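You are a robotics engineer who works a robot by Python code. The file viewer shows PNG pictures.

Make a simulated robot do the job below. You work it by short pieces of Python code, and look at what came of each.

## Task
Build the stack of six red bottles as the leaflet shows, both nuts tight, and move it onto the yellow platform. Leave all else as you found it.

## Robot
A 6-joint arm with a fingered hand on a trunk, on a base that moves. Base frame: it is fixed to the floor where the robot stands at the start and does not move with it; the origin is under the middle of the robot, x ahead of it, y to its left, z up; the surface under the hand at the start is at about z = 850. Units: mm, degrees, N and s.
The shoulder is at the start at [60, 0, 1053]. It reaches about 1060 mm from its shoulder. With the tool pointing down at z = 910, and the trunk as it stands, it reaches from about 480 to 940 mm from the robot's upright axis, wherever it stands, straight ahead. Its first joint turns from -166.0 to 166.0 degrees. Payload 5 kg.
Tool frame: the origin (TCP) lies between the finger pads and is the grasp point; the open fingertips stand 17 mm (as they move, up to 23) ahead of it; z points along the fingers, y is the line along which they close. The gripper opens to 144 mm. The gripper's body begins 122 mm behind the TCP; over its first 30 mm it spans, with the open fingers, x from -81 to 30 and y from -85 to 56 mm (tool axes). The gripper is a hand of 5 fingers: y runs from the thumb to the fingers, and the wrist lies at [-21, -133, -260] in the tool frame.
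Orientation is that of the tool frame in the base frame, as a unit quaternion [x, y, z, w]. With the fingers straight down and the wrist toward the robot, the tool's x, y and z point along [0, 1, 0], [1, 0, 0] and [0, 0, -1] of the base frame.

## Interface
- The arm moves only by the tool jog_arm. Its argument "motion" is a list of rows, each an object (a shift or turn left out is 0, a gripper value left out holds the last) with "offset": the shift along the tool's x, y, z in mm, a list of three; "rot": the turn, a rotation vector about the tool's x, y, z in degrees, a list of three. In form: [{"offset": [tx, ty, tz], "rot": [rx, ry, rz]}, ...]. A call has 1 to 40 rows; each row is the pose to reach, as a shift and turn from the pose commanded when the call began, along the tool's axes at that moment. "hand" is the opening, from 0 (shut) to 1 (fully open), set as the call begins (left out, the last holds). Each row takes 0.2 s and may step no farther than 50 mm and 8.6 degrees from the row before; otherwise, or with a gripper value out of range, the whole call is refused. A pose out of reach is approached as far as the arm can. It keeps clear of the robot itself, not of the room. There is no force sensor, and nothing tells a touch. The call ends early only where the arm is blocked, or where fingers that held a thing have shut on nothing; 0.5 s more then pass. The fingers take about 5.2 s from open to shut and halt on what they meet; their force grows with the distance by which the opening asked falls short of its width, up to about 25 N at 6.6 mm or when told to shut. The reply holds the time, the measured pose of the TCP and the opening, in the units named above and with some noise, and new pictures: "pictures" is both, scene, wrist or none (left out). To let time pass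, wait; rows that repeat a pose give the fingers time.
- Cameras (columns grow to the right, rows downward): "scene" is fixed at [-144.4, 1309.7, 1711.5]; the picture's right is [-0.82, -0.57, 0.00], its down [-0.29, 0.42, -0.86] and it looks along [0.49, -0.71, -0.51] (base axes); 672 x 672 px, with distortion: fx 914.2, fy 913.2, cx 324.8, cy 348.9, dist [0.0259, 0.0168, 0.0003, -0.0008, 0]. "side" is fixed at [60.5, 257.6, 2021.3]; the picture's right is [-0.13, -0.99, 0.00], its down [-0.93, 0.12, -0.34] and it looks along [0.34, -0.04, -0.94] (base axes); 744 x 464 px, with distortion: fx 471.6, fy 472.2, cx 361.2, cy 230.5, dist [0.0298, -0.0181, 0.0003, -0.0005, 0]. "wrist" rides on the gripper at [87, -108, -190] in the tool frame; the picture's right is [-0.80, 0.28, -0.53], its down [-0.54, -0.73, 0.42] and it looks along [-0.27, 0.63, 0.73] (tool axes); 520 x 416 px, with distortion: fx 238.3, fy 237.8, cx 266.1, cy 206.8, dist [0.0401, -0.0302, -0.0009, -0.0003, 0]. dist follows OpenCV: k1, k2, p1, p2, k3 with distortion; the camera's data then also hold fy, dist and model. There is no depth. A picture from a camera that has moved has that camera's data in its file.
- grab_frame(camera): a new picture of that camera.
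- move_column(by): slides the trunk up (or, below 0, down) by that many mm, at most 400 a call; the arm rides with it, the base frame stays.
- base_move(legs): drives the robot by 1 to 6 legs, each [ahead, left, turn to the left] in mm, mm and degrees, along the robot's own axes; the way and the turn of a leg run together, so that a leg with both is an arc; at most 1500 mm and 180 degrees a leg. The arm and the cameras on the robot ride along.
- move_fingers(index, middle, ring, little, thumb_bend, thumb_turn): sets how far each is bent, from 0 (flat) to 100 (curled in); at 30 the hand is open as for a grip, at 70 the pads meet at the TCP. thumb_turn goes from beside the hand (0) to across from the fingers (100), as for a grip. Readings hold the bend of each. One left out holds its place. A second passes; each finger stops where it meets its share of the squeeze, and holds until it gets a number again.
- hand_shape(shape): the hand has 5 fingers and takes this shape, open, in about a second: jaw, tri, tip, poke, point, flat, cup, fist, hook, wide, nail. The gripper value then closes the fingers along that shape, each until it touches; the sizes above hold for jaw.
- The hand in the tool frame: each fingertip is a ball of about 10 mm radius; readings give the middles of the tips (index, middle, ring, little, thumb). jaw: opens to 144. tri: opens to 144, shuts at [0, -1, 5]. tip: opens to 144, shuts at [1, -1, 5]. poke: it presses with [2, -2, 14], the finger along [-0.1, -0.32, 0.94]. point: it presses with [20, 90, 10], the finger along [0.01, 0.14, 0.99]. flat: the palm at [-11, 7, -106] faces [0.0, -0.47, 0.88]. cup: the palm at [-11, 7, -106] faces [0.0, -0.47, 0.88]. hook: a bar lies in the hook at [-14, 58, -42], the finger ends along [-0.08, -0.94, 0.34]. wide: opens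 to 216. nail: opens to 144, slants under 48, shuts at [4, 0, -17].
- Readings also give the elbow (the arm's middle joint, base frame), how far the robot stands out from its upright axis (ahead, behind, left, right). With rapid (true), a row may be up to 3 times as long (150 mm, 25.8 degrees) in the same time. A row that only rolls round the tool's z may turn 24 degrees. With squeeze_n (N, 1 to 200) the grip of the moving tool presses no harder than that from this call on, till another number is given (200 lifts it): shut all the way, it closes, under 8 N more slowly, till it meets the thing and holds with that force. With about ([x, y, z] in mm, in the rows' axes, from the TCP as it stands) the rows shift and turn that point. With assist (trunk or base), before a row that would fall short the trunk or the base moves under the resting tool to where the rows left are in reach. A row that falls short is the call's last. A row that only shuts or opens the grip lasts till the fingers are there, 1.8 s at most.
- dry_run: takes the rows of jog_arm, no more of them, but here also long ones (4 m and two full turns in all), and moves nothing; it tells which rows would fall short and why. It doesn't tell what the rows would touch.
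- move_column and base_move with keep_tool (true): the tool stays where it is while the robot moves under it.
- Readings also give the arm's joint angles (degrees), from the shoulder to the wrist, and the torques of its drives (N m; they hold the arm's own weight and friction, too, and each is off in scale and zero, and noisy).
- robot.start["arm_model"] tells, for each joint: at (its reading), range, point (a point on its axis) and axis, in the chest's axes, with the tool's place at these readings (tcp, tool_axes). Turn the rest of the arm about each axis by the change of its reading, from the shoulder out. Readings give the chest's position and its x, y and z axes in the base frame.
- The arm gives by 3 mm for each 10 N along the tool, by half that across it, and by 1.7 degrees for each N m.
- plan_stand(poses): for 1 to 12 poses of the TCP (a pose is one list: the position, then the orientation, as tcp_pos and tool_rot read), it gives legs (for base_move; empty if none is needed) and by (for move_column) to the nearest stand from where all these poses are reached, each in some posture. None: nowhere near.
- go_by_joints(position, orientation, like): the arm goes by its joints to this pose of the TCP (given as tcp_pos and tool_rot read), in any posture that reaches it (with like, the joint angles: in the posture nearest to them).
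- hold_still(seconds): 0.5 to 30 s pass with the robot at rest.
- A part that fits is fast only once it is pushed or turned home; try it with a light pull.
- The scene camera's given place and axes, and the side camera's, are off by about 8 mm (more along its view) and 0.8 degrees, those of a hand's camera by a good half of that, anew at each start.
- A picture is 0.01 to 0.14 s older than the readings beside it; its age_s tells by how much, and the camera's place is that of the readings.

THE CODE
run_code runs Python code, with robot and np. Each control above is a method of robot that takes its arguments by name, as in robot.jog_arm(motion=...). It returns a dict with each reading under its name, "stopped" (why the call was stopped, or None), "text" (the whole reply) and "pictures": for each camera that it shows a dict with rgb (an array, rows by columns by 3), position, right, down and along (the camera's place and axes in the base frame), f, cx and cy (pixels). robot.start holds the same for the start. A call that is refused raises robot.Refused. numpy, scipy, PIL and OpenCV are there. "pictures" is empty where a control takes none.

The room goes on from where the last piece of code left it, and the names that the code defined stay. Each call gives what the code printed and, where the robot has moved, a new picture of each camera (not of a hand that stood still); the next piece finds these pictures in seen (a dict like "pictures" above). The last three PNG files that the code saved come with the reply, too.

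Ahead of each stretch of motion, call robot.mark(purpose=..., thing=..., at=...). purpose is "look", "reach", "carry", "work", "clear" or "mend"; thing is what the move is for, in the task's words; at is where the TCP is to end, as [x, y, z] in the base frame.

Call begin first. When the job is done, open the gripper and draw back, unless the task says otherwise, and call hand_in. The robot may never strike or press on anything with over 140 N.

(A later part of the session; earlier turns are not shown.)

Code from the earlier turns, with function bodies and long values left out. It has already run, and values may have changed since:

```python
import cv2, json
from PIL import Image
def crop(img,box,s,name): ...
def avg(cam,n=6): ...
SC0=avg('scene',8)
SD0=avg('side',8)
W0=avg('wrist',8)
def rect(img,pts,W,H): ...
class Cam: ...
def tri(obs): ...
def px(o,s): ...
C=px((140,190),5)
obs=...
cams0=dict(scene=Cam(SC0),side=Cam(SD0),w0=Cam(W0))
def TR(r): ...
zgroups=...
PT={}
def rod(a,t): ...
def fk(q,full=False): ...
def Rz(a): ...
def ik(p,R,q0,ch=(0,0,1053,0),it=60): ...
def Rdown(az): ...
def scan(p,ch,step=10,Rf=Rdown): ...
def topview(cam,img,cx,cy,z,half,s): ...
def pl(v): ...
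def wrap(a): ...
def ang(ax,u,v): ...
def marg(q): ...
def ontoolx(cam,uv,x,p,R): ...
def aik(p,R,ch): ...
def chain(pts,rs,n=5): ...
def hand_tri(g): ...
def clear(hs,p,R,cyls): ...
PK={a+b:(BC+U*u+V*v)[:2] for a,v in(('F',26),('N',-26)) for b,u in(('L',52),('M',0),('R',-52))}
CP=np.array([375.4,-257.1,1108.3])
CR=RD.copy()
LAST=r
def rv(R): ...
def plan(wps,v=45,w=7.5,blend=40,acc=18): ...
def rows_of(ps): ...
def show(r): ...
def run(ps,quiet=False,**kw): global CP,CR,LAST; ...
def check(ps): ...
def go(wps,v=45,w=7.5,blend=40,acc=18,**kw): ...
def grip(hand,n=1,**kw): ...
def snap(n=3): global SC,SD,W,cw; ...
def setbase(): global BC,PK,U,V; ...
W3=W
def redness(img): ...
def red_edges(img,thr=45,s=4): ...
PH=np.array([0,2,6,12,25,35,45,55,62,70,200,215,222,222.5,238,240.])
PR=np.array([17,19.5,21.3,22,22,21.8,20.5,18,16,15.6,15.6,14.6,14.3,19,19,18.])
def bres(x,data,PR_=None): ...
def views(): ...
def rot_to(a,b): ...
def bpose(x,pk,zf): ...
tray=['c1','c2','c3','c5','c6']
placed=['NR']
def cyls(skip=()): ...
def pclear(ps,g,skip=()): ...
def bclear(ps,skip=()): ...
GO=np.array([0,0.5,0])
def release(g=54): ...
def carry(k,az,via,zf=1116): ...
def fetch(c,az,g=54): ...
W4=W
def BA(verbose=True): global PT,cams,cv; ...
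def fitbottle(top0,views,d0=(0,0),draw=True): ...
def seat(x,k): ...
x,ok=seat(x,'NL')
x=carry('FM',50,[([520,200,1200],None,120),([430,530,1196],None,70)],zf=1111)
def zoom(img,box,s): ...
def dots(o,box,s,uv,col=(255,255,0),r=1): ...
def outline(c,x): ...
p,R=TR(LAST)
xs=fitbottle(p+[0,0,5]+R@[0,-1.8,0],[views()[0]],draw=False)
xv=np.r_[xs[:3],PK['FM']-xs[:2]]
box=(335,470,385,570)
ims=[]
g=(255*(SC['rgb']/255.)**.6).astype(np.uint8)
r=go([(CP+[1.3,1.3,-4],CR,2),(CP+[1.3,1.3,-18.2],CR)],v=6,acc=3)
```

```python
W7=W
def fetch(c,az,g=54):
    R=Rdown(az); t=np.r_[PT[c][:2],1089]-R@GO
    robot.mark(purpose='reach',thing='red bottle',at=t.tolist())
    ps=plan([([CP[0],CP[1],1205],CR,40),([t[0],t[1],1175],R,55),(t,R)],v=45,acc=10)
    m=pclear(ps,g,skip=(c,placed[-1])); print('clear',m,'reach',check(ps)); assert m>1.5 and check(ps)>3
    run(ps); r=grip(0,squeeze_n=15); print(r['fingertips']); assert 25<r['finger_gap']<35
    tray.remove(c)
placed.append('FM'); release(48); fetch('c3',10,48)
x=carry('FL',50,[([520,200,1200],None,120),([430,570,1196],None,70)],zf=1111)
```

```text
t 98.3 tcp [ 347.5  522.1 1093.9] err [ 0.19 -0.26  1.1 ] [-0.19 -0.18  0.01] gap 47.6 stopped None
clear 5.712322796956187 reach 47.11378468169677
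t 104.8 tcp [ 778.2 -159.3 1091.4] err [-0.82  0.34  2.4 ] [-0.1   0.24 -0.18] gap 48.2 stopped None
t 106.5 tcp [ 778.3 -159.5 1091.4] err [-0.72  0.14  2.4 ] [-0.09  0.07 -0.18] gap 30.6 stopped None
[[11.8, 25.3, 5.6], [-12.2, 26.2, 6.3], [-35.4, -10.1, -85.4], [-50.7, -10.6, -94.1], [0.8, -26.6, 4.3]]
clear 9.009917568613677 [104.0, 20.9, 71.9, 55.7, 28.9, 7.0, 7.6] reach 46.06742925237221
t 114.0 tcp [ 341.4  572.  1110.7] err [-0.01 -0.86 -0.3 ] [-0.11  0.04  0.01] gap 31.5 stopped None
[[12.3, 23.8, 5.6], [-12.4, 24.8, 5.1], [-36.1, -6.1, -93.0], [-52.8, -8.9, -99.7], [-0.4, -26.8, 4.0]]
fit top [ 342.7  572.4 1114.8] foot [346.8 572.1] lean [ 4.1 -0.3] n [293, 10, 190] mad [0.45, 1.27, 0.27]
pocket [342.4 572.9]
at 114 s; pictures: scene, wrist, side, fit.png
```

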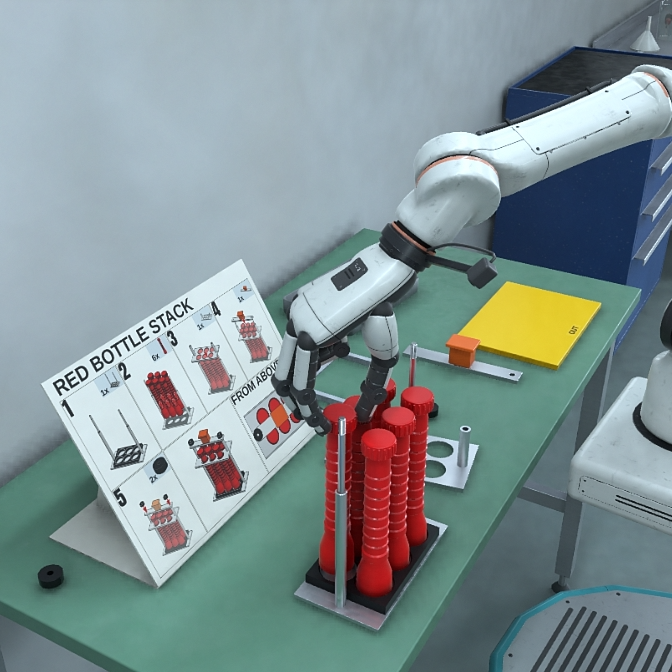

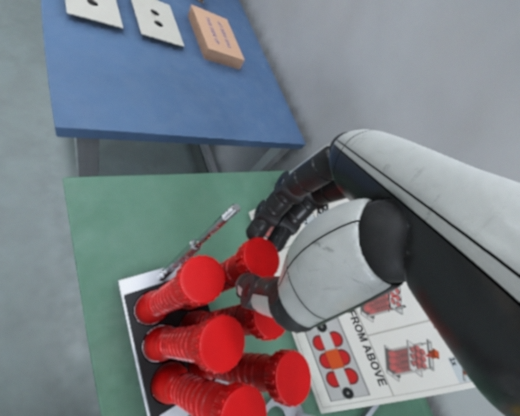

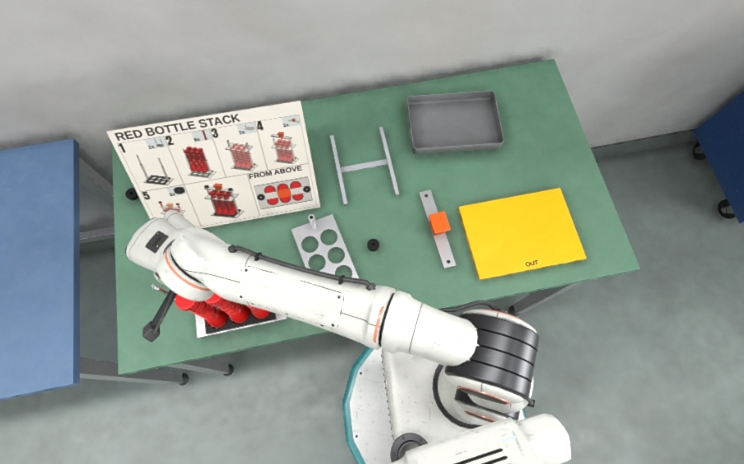

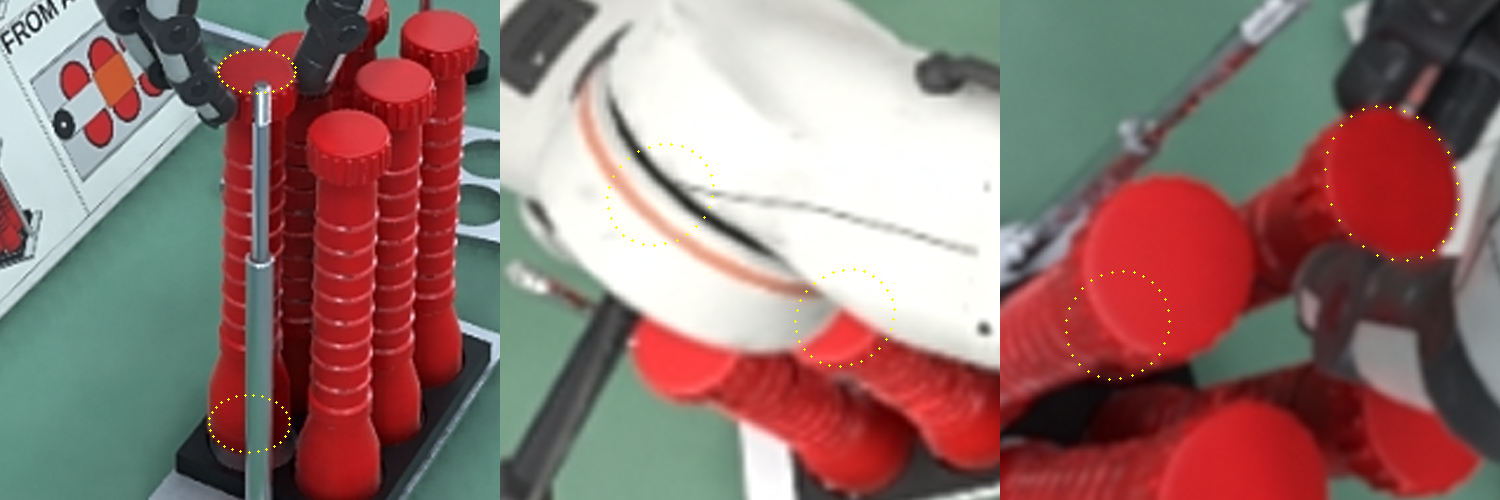

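```python
xv=np.r_[x[:2],1114,PK['FL']-x[:2]]
box=(312,510,362,595); ims=[]
g=(255*(SC['rgb']/255.)**.6).astype(np.uint8)
for xx in(None,np.r_[x[:2],1114,x[3:]],xv):
    o=zoom(g,box,10)
    if xx is not None: dots(o,box,10,outline(cams['scene'],xx))
    ims.append(o)
Image.fromarray(np.hstack(ims)).save('a.png')
```

```text
at 114 s; pictures: a.png
```

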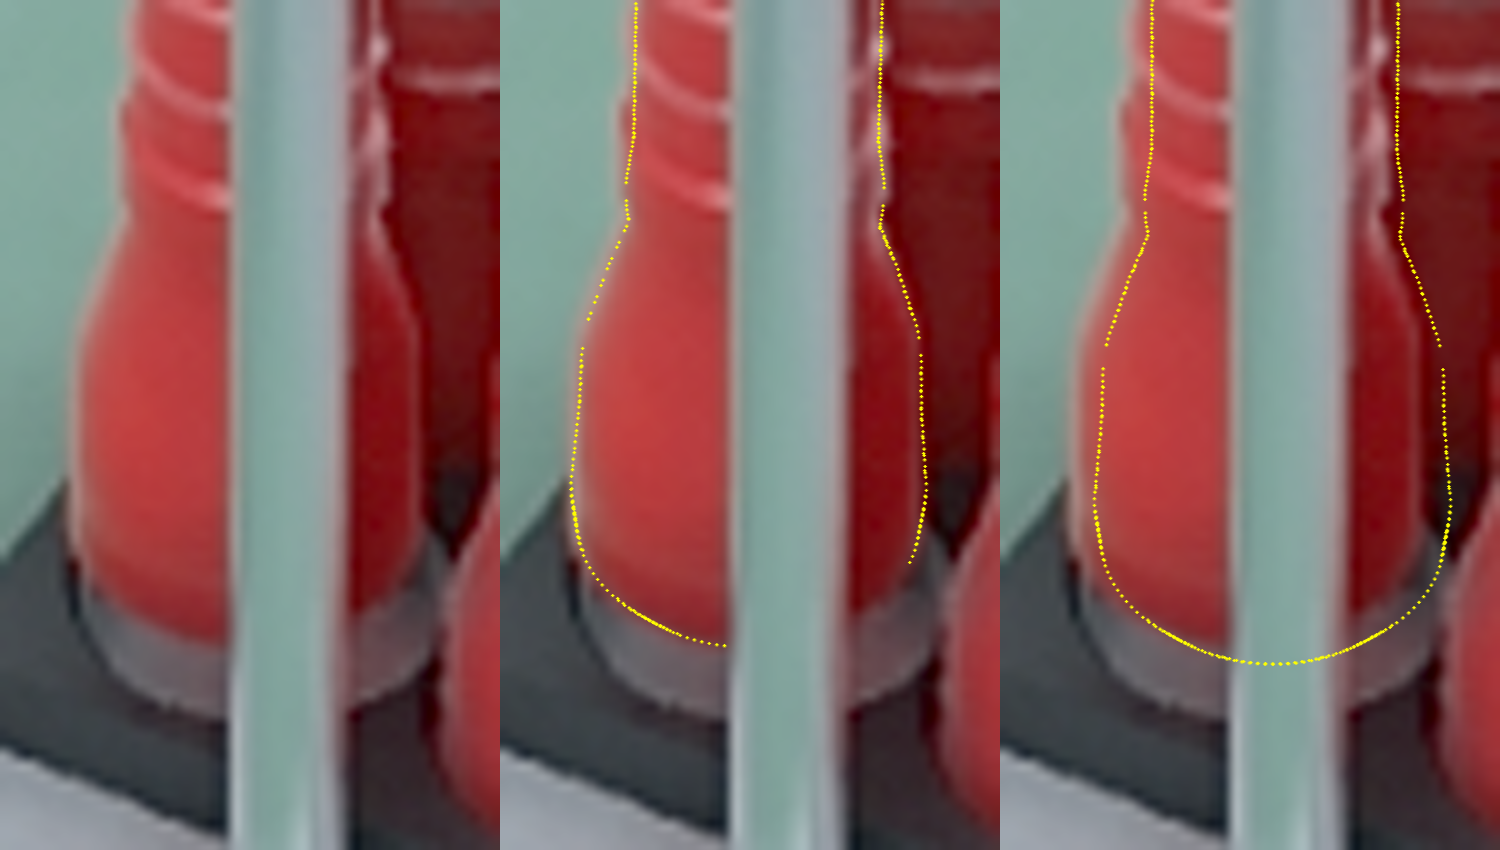

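```python
W8=W
r=go([(CP+[-3.6,0.6,-1.5],CR,1.5),(CP+[-3.6,0.6,-16.3],CR)],v=4,acc=2); snap(2); print(r['fingertips'])
crop(SC['rgb'],(290,350,460,640),4.5,'a.png')
```

```text
t 116.2 tcp [ 338.3  573.6 1094.7] err [0.49 0.14 0.  ] [-0.11  0.04  0.01] gap 31.5 stopped None
[[12.3, 23.8, 5.6], [-12.4, 24.8, 5.1], [-36.1, -6.1, -93.0], [-52.8, -8.9, -99.7], [-0.4, -26.8, 4.0]]
at 116 s; pictures: scene, wrist, side, a.png
```

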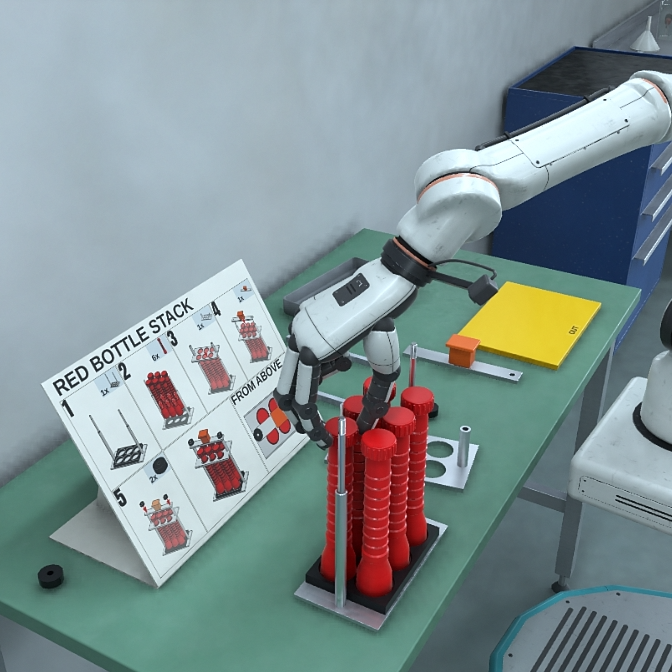

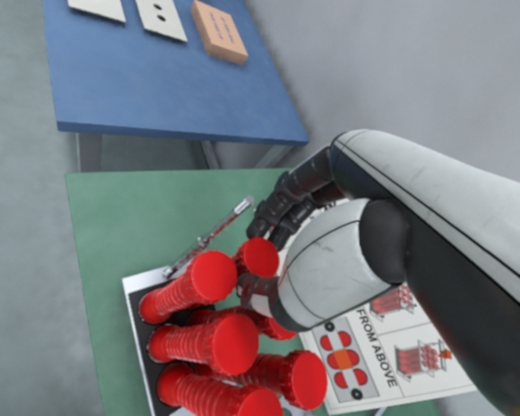

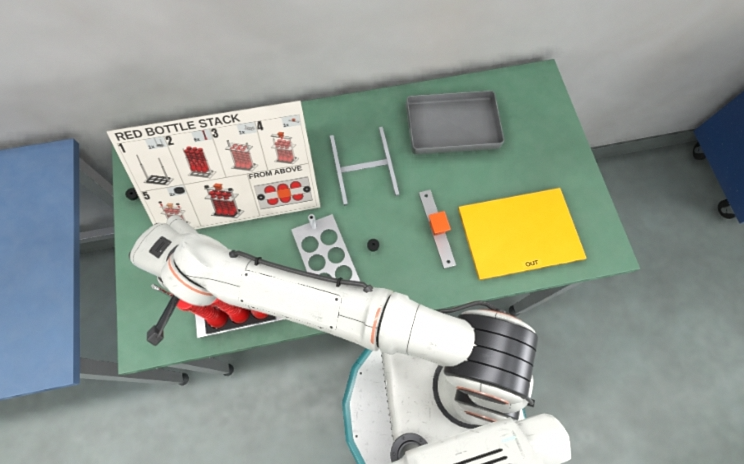

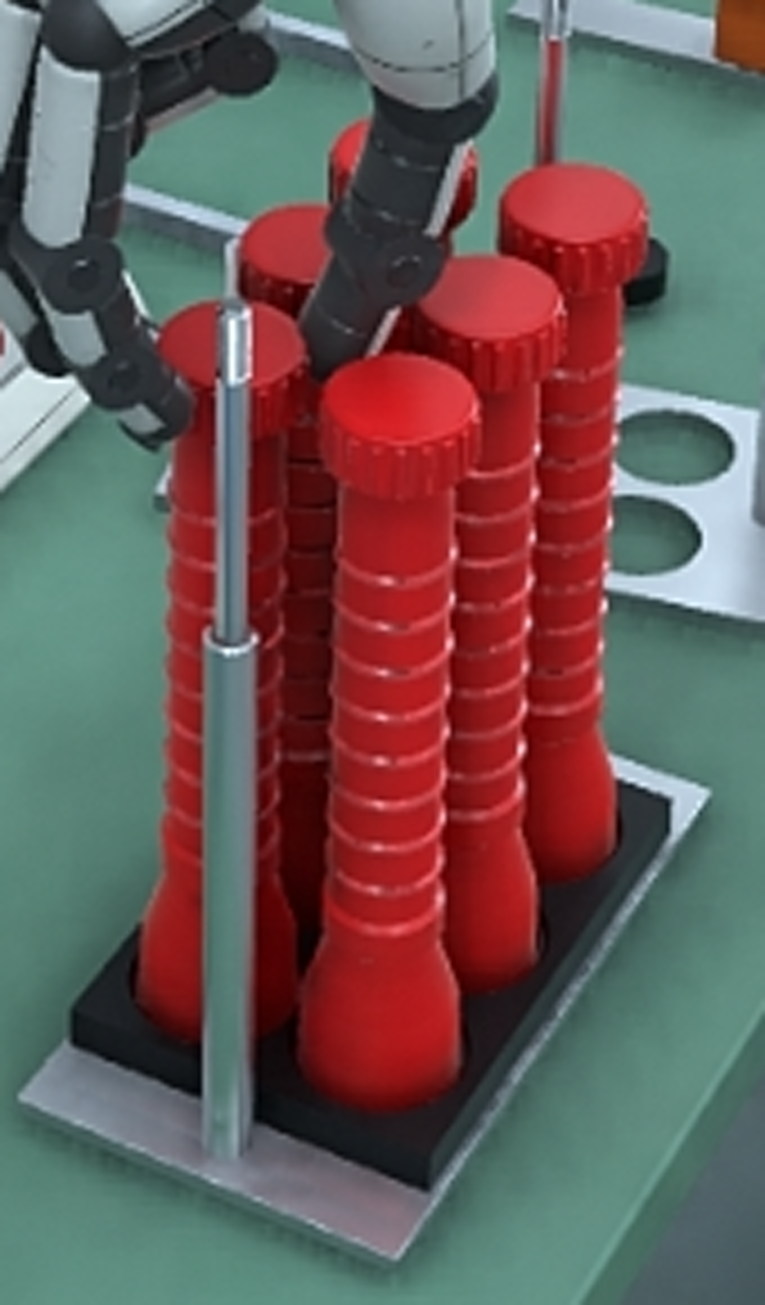

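```python
W9=W
placed.append('FL'); release(42)
PC=(PT['tubeF']+PT['tubeN'])/2; d=PT['tubeF']-PT['tubeN']; paz=np.degrees(np.arctan2(d[1],d[0])); print(PC,paz,np.linalg.norm(d),np.linalg.norm(PT['pl_NL']-PT['pl_NR']),np.linalg.norm(PT['pl_NL']-PT['pl_FL']))
robot.mark(purpose='reach',thing='plate with six holes',at=[float(PC[0]),float(PC[1]),868])
R=Rdown(paz+90)
ps=plan([([CP[0],CP[1],1215],CR,40),([420,300,1200],Rdown(92),90),([PC[0],PC[1],930],R)],v=42,acc=14)
print(pclear(ps[3:],80),pclear(ps[6:],130),check(ps)); assert pclear(ps[6:],130)>10
r=run(ps,hand=130/144); print(r['text']); snap(4); W10=W; SC10=SC; SD10=SD
crop(SC['rgb'],(280,330,500,650),4,'a.png')
crop(W['rgb'],(60,0,420,416),3,'b.png')
crop(SD['rgb'],(140,190,400,350),5,'c.png')
```

```text
t 117.7 tcp [ 338.2  573.3 1094.7] err [ 0.39 -0.16  0.  ] [-0.11  0.04  0.01] gap 41.8 stopped None
[409.3 296.5 925.1] 14.863307340087054 187.93144401345705 114.26210528029611 216.02380659284944
56.95160788504276 47.39172408779693 28.510663616289847
t 121.7 tcp [409.9 296.5 929.9] err [ 0.57 -0.03 -0.1 ] [-0.03  0.23 -0.04] gap 129.2 stopped None
time_s: 121.7
tcp_pos: [409.9, 296.5, 929.9]
tool_rot: [-0.129, 0.992, 0.0, -0.002]
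finger_gap: 129.2
shape: tri
bend: [34.0, 34.0, 95.0, 96.0, 34.0, 98.0]
fingertips: [[11.2, 75.3, 6.6], [-12.0, 75.5, 4.2], [-34.5, -10.2, -78.4], [-51.5, -11.6, -86.8], [-0.3, -75.8, 4.0]]
joint angles: [-23.0, 7.5, 0.0, 118.3, 26.3, 67.8, -126.2]
joint torques: [1.59, -19.54, 0.61, -12.6, 1.84, 1.26, -0.13]
elbow: [135.5, 30.1, 1399.9]
joints allow a turn about the tool's z of: [50.0, -50.0]
trunk travel left (down, up): [-462.0, 128.0]
robot x, y, heading: [1.4, -1.2, -0.2]
stands out: [529.0, 319.0, 406.0, 319.0]
chest position: [0.3, 2.2, 1052.4]
chest axes: [[1.0, 0.0, -0.0007], [0.0, 1.0, -0.001], [0.0007, 0.001, 1.0]]
at 122 s; pictures: scene, wrist, side, a.png, b.png, c.png
```

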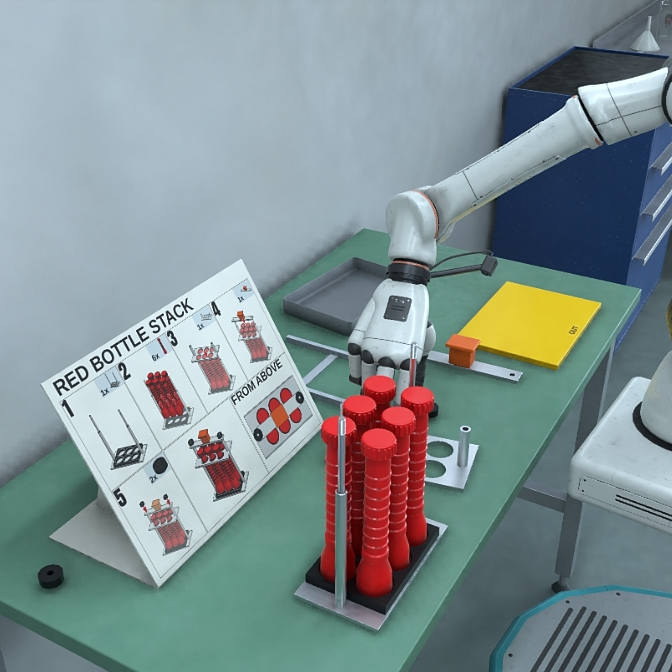

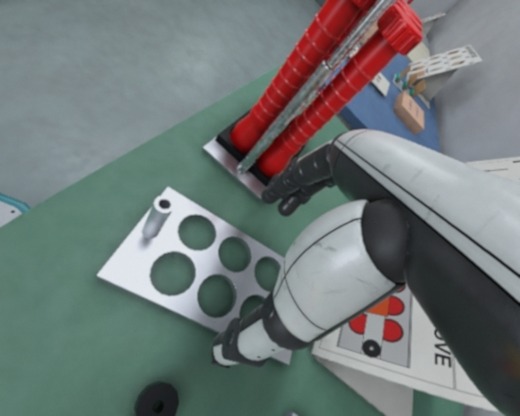

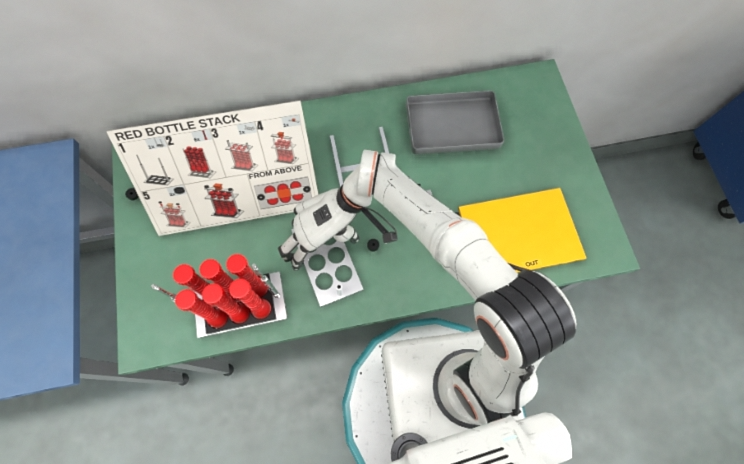

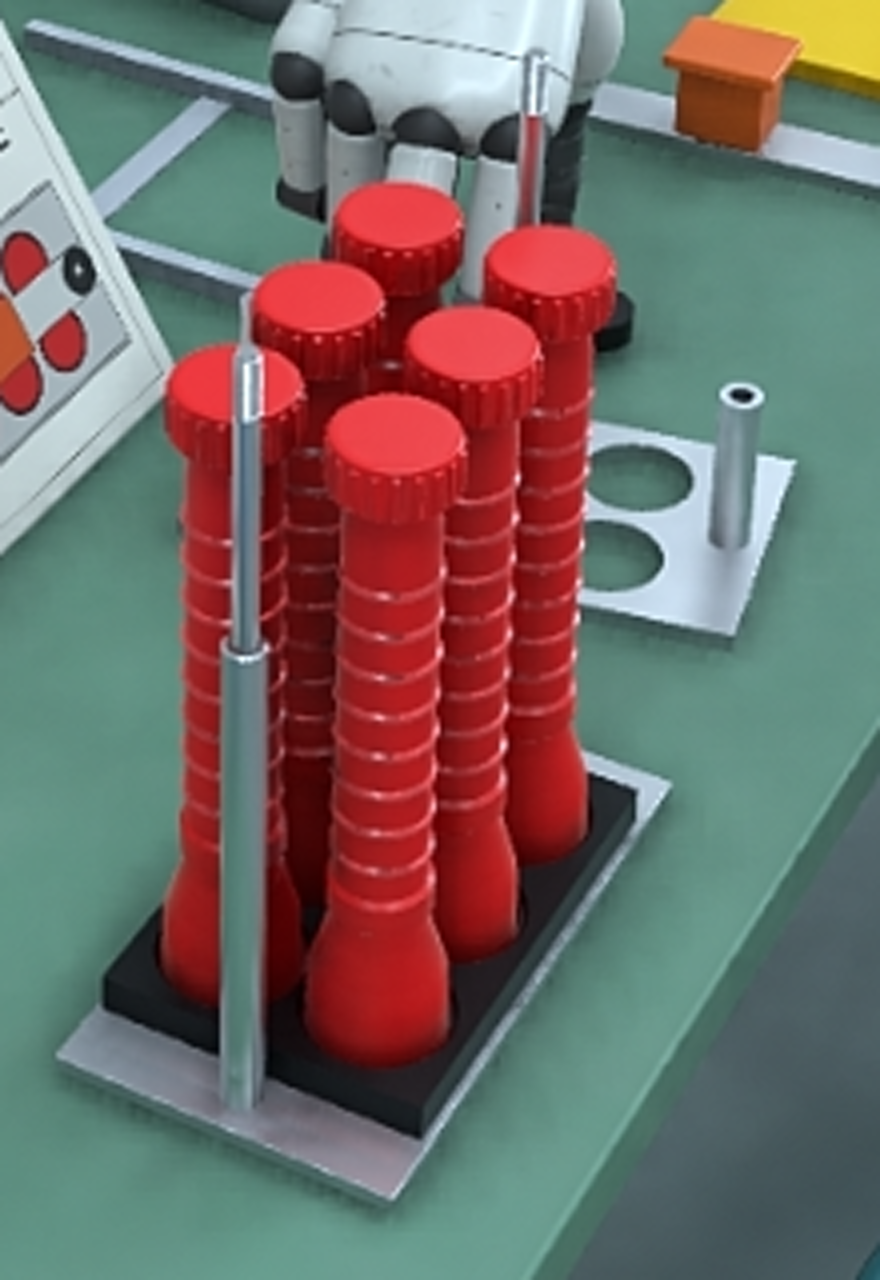

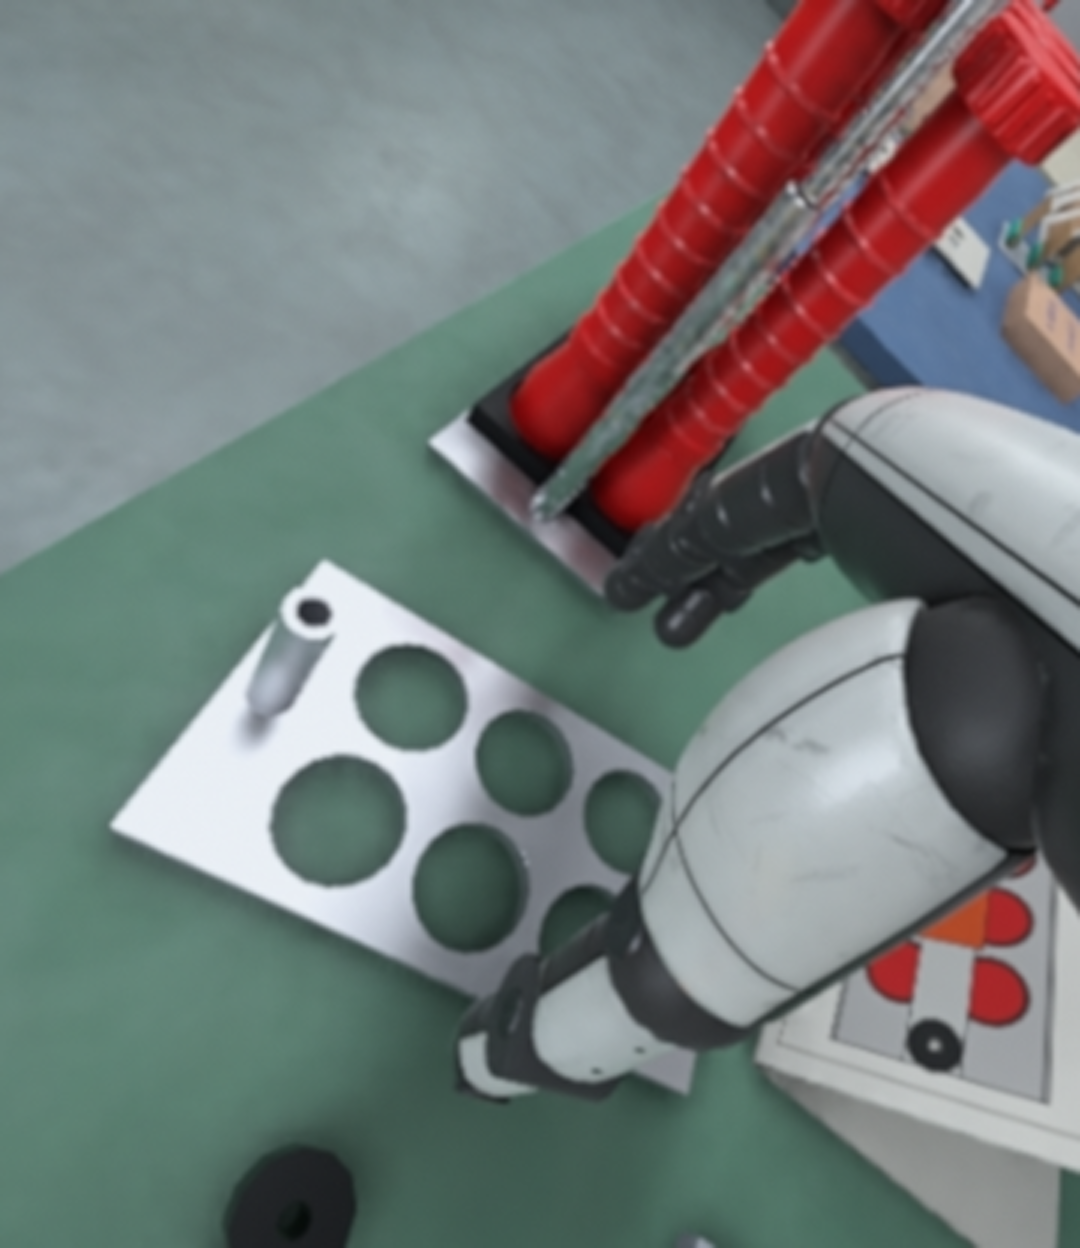

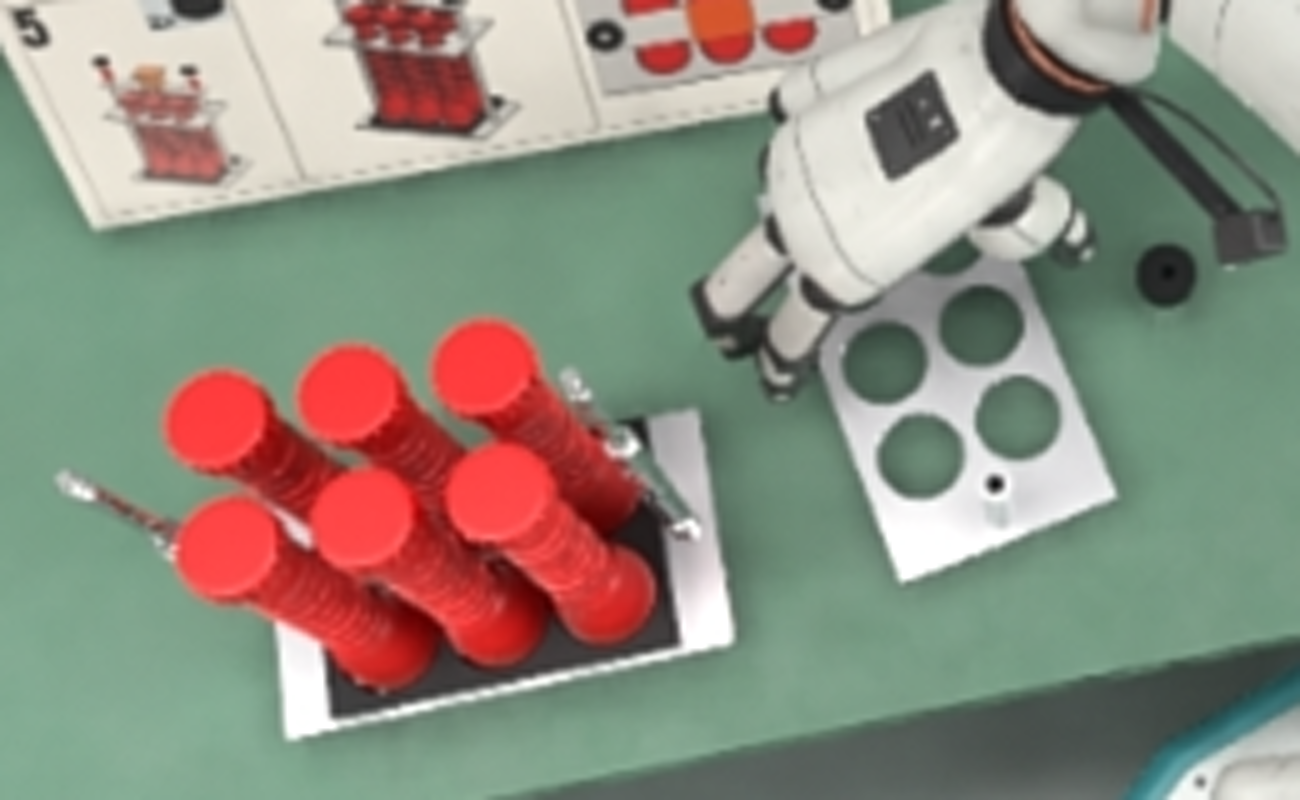

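```python
K=px((60,0),3); cams0['w10']=Cam(W10); c_=cams0['w10'].corr(cv[12:18])
for k,uv in dict(b_NR=K(428,442),pl_NL=K(324,558),pl_NR=K(109,825),tubeN=K(313,611),nut1=K(294,1219),rodR_sh=K(801,196)).items():
    print(k,c_.proj(PT[k])-uv); obs[k]['w10']=uv
obs['pl_FR']=dict(w10=K(689,1094),side=C(962,120)); zgroups[1].append('pl_FR')
A2=px((280,330),4)
for k,a,b in [('FR',(399,215),(483,367)),('FM',(319,296),(349,393)),('FL',(235,381),(215,420)),('NR',(551,258),(499,493)),('NM',(474,341),(363,517)),('NL',(396,431),(227,548))]:
    obs['cap'+k]=dict(scene=A2(*a),side=C(*b))
K=px((130,190),5); cams0['w7']=Cam(W7)
obs['capNL']['w7']=K(299,128); obs['capNM']['w7']=K(394,433); obs['capNR']['w7']=K(497,790)
zgroups.append(['cap'+k for k in PK])
BA(['rodR_top','rodL_top','rodL_sh','b_NL','pl_NL','pl_NR','pl_FR','pl_FL','tubeN','tubeF','nut1','nut2','t_NL','lfoot','barN','y_NL']+['cap'+k for k in PK]); setbase()
for k in PK: print(k,PT['cap'+k][:2]-PK[k])
o=topview(cams['w10'],W10['rgb'],380,290,PT['pl_NL'][2],110,6); Image.fromarray(o).save('a.png')
crop(SC0['rgb'],(400,420,490,500),12,'b.png')
```

```text
b_NR [0.1 0.3]
pl_NL [-0.7  0.8]
pl_NR [-0.6  0.6]
tubeN [0.2 0.3]
nut1 [-0.5  0.4]
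rodR_sh [-1.7  3.8]
[[ 3.05 -5.08  5.8  -0.2   0.06 -0.28]
 [-1.61 -1.39 12.72  0.38 -0.28  0.44]
 [ 6.35  1.2   7.39  0.23 -0.04  0.09]
 [ 0.26  0.21 -0.57 -0.04 -0.08  0.01]
 [-0.19 -0.31  0.17 -0.04 -0.   -0.01]
 [-0.21 -0.13 -0.03  0.08  0.05  0.02]
 [ 0.32  0.18  0.1  -0.03 -0.01  0.04]
 [-0.31  0.28  0.37  0.07  0.07 -0.04]
 [ 0.23 -0.21  0.02 -0.03 -0.03 -0.01]] 
 [[1.48 1.65 1.75 0.06 0.06 0.06]
 [1.69 1.77 1.15 0.09 0.08 0.06]
 [0.73 0.7  0.83 0.08 0.09 0.07]] cost 75.2534477669667 205
rodR_top [ 328.8  425.3 1141.4] [0.7 0.7 1. ] max res 0.2
rodL_top [ 312.4  611.9 1141.5] [0.7 0.6 1. ] max res 0.4
rodL_sh [ 312.4  611.8 1036.8] [0.7 0.6 1.1] max res 0.8
b_NL [253.4 620.8 858.4] [0.8 0.7 1.2] max res 0.5
pl_NL [289.9 323.5 859.4] [0.6 0.6 1.1] max res 0.3
pl_NR [319.6 213.3 859.3] [0.6 0.6 1.1] max res 0.4
pl_FR [528.4 269.3 859.3] [0.9 0.7 1.1] max res 0.1
pl_FL [498.3 378.9 859.3] [0.8 0.7 1.1] max res 0.5
tubeN [318.5 272.  925.2] [0.6 0.6 1.1] max res 0.3
tubeF [500.  320.3 925.3] [0.8 0.8 1.1] max res 0.2
nut1 [429.5 174.4 868.7] [0.6 0.6 1.2] max res 0.5
nut2 [647.1 784.3 868.7] [1.2 0.9 1.2] max res 0.3
t_NL [194.6 807.7 844.6] [1.  1.5 1.8] max res 0.5
lfoot [745.4 311.9 854.4] [1.5 1.7 2.3] max res 0.2
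barN [364.5  -9.7 858.7] [0.7 0.7 1.2] max res 0.3
y_NL [309.1 -78.5 860.4] [0.6 0.7 1.2] max res 0.5
capFL [ 343.   572.8 1096.6] [0.8 0.7 1.1] max res 0.3
capFM [ 347.2  520.9 1096.6] [0.8 0.7 1.1] max res 0.2
capFR [ 351.2  468.2 1096.5] [0.8 0.8 1.1] max res 0.2
capNL [ 291.   567.7 1096.6] [0.7 0.6 1.1] max res 0.3
capNM [ 295.8  515.8 1096.6] [0.7 0.6 1.1] max res 0.1
capNR [ 299.5  463.6 1096.6] [0.7 0.6 1.1] max res 0.2
FL [1.  0.2]
FM [0.7 0.1]
FR [ 0.2 -0.9]
NL [ 0.9 -0.4]
NM [ 1.2 -0.6]
NR [ 0.2 -0.9]
at 122 s; pictures: a.png, b.png
```

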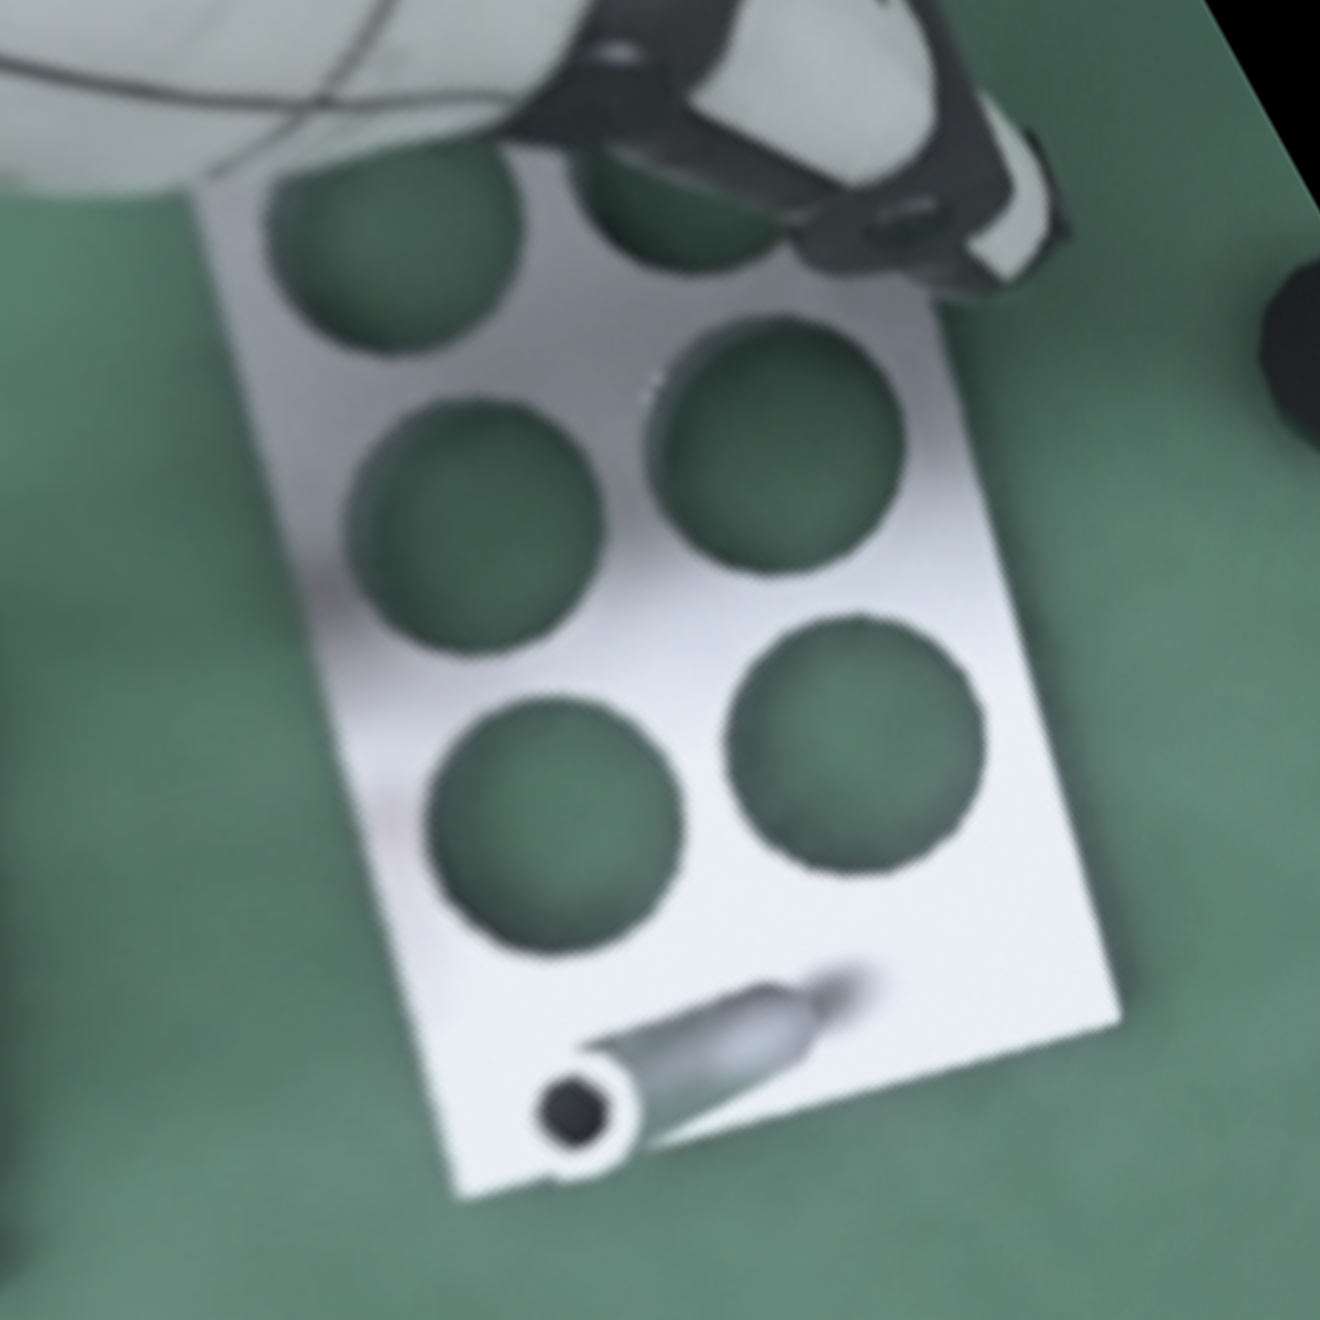

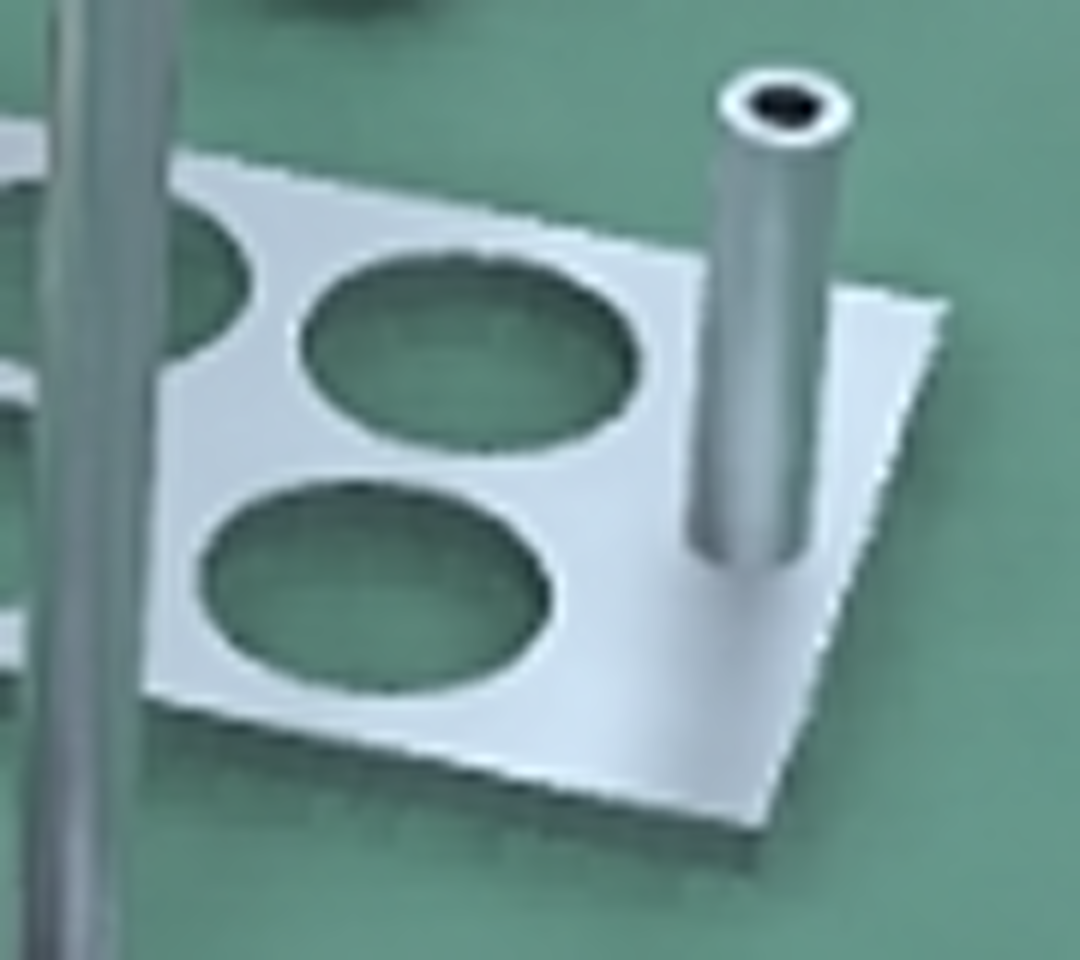

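```python
from scipy.ndimage import map_coordinates, gaussian_filter1d
def edge_search(img,uv,nrm,d=3.,sign=None,chan=None):
    s=np.arange(-d-1,d+1.01,.25); Q=uv[:,None]+s[None,:,None]*nrm[:,None]
    f=img.astype(np.float32) if chan is None else chan(img.astype(np.float32))[...,None]
    v=np.stack([map_coordinates(f[...,k],[Q[...,1],Q[...,0]],order=3,mode='nearest') for k in range(f.shape[2])],-1)
    g=gaussian_filter1d(v,2,axis=1,order=1)*4
    m=np.sqrt((g*g).mean(-1)) if sign is None else g.mean(-1)*np.reshape(sign,(-1,1))
    m=m[:,4:-4]; s=s[4:-4]; i=m.argmax(1); ok=(i>0)&(i<len(s)-1); i=np.clip(i,1,len(s)-2); n=np.arange(len(i))
    a,b,c=m[n,i-1],m[n,i],m[n,i+1]; off=s[i]+.25*np.clip((a-c)/(2*(a-2*b+c)-1e-9),-1,1)
    ok&=(uv[:,0]>4)&(uv[:,1]>4)&(uv[:,0]<img.shape[1]-5)&(uv[:,1]<img.shape[0]-5)
    return off,b*ok
def normals(c,P,T):
    uv=c.proj(P); t=c.proj(P+T*.1)-uv; t/=np.linalg.norm(t,axis=1)[:,None]; return uv,np.c_[-t[:,1],t[:,0]]
def wc(Wp): return Cam(Wp).corr(cv[12:18])
ims=[]
for c,im in [(cams['side'],SD0['rgb']),(cams['w3'],W3['rgb']),(cams['w4'],W4['rgb']),(cams['w7'],W7['rgb']),(wc(W8),W8['rgb'])]:
    o=topview(c,im,195,805,850,25,6); cv2.drawMarker(o,(150,150),(255,255,0),0,30,1); ims.append(o)
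ims2=[]
for c,im in [(cams['side'],SD10['rgb']),(cams['scene'],SC0['rgb']),(cams['w0'],W0['rgb'])]:
    o=topview(c,im,291,-490,850,25,6); cv2.drawMarker(o,(150,150),(255,255,0),0,30,1); ims2.append(o)
for c,im in [(cams['side'],SD10['rgb']),(cams['scene'],SC10['rgb'])]:
    o=topview(c,im,948,-442,850,25,6); cv2.drawMarker(o,(150,150),(255,255,0),0,30,1); ims2.append(o)
Image.fromarray(np.vstack([np.hstack(ims),np.hstack(ims2)])).save('a.png')
g=(255*(SC0['rgb']/255.)**.55).astype(np.uint8); ims=[]
for k,box in(('nut2',(30,556,72,598)),('nut1',(408,389,450,431))):
    o=zoom(g,box,18); th=np.linspace(0,6.283,40)
    for z,col in((PT[k][2],(255,255,0)),(850,(255,0,0))): dots(o,box,18,cams['scene'].proj(np.c_[PT[k][0]+15*np.cos(th),PT[k][1]+15*np.sin(th),0*th+z]),col,2)
    ims.append(o)
Image.fromarray(np.hstack(ims)).save('b.png')
```

```text
at 122 s; pictures: a.png, b.png
```

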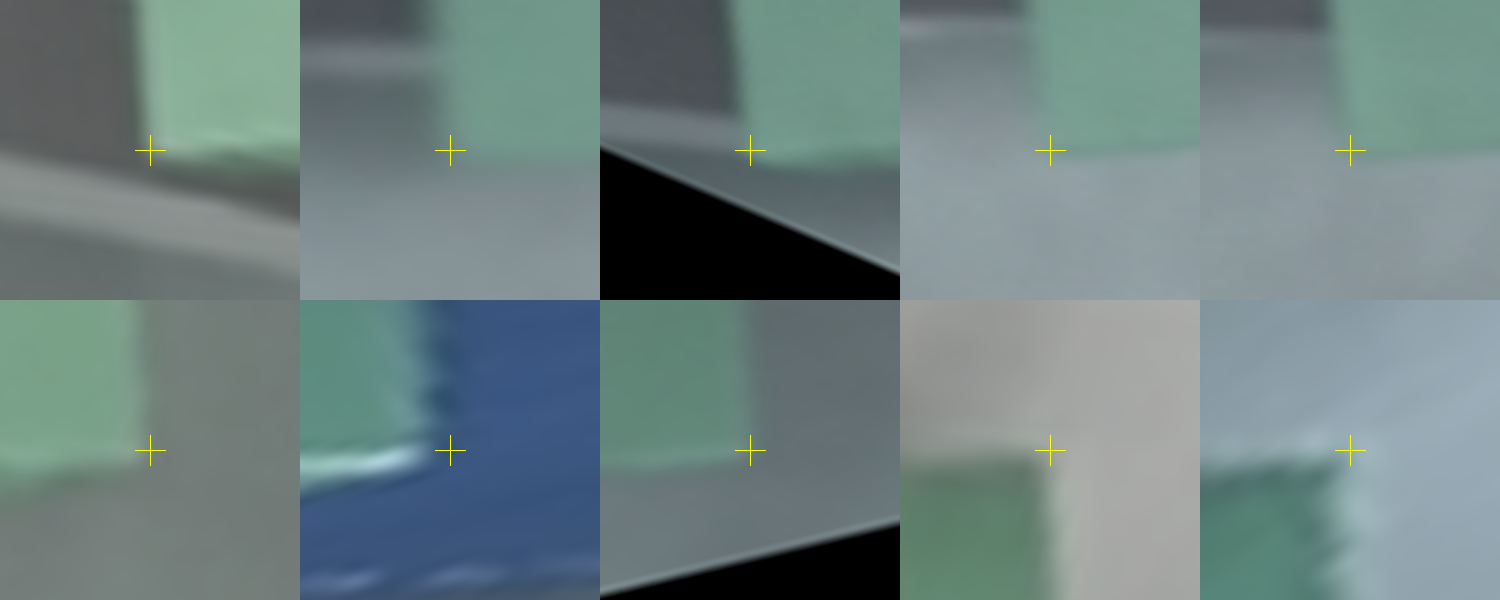

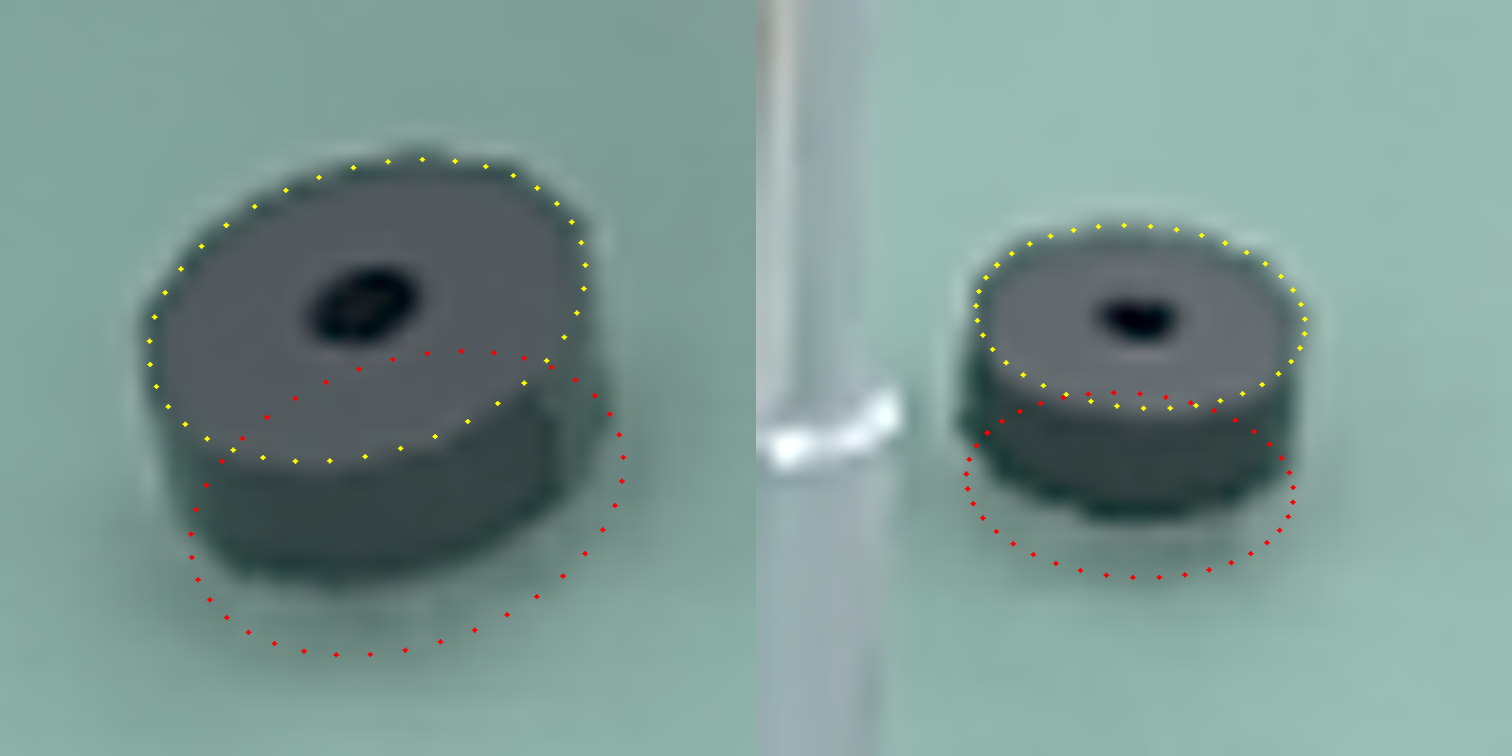

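```python
PC=np.mean([PT[k] for k in('pl_NL','pl_NR','pl_FL','pl_FR')],0); print(PC)
R=Rdown(104.95)@rod([1.,0,0],np.radians(-0.5)); print((R@np.array([[0,75,5.5],[0,-75,4]]).T).T)
r=go([([PC[0],PC[1],866.5],R)],v=18,acc=5); print(r['fingertips'],r['joint torques'])
snap(2)
crop(W['rgb'],(100,140,380,416),4,'b.png')
```

```text
[409.  296.3 859.3]
[[-19.4  72.5  -4.8]
 [ 19.3 -72.4  -4.7]]
t 123.6 tcp [409.  296.4 866. ] err [-0.04  0.14 -0.5 ] [-0.06  0.16 -0.24] gap 129.2 stopped None
[[11.2, 75.3, 6.6], [-12.0, 75.5, 4.2], [-34.5, -10.2, -78.4], [-51.5, -11.6, -86.8], [-0.3, -75.8, 4.0]] [0.03, -20.25, 0.53, -12.23, 1.68, 1.53, -0.03]
at 124 s; pictures: scene, wrist, side, b.png
```

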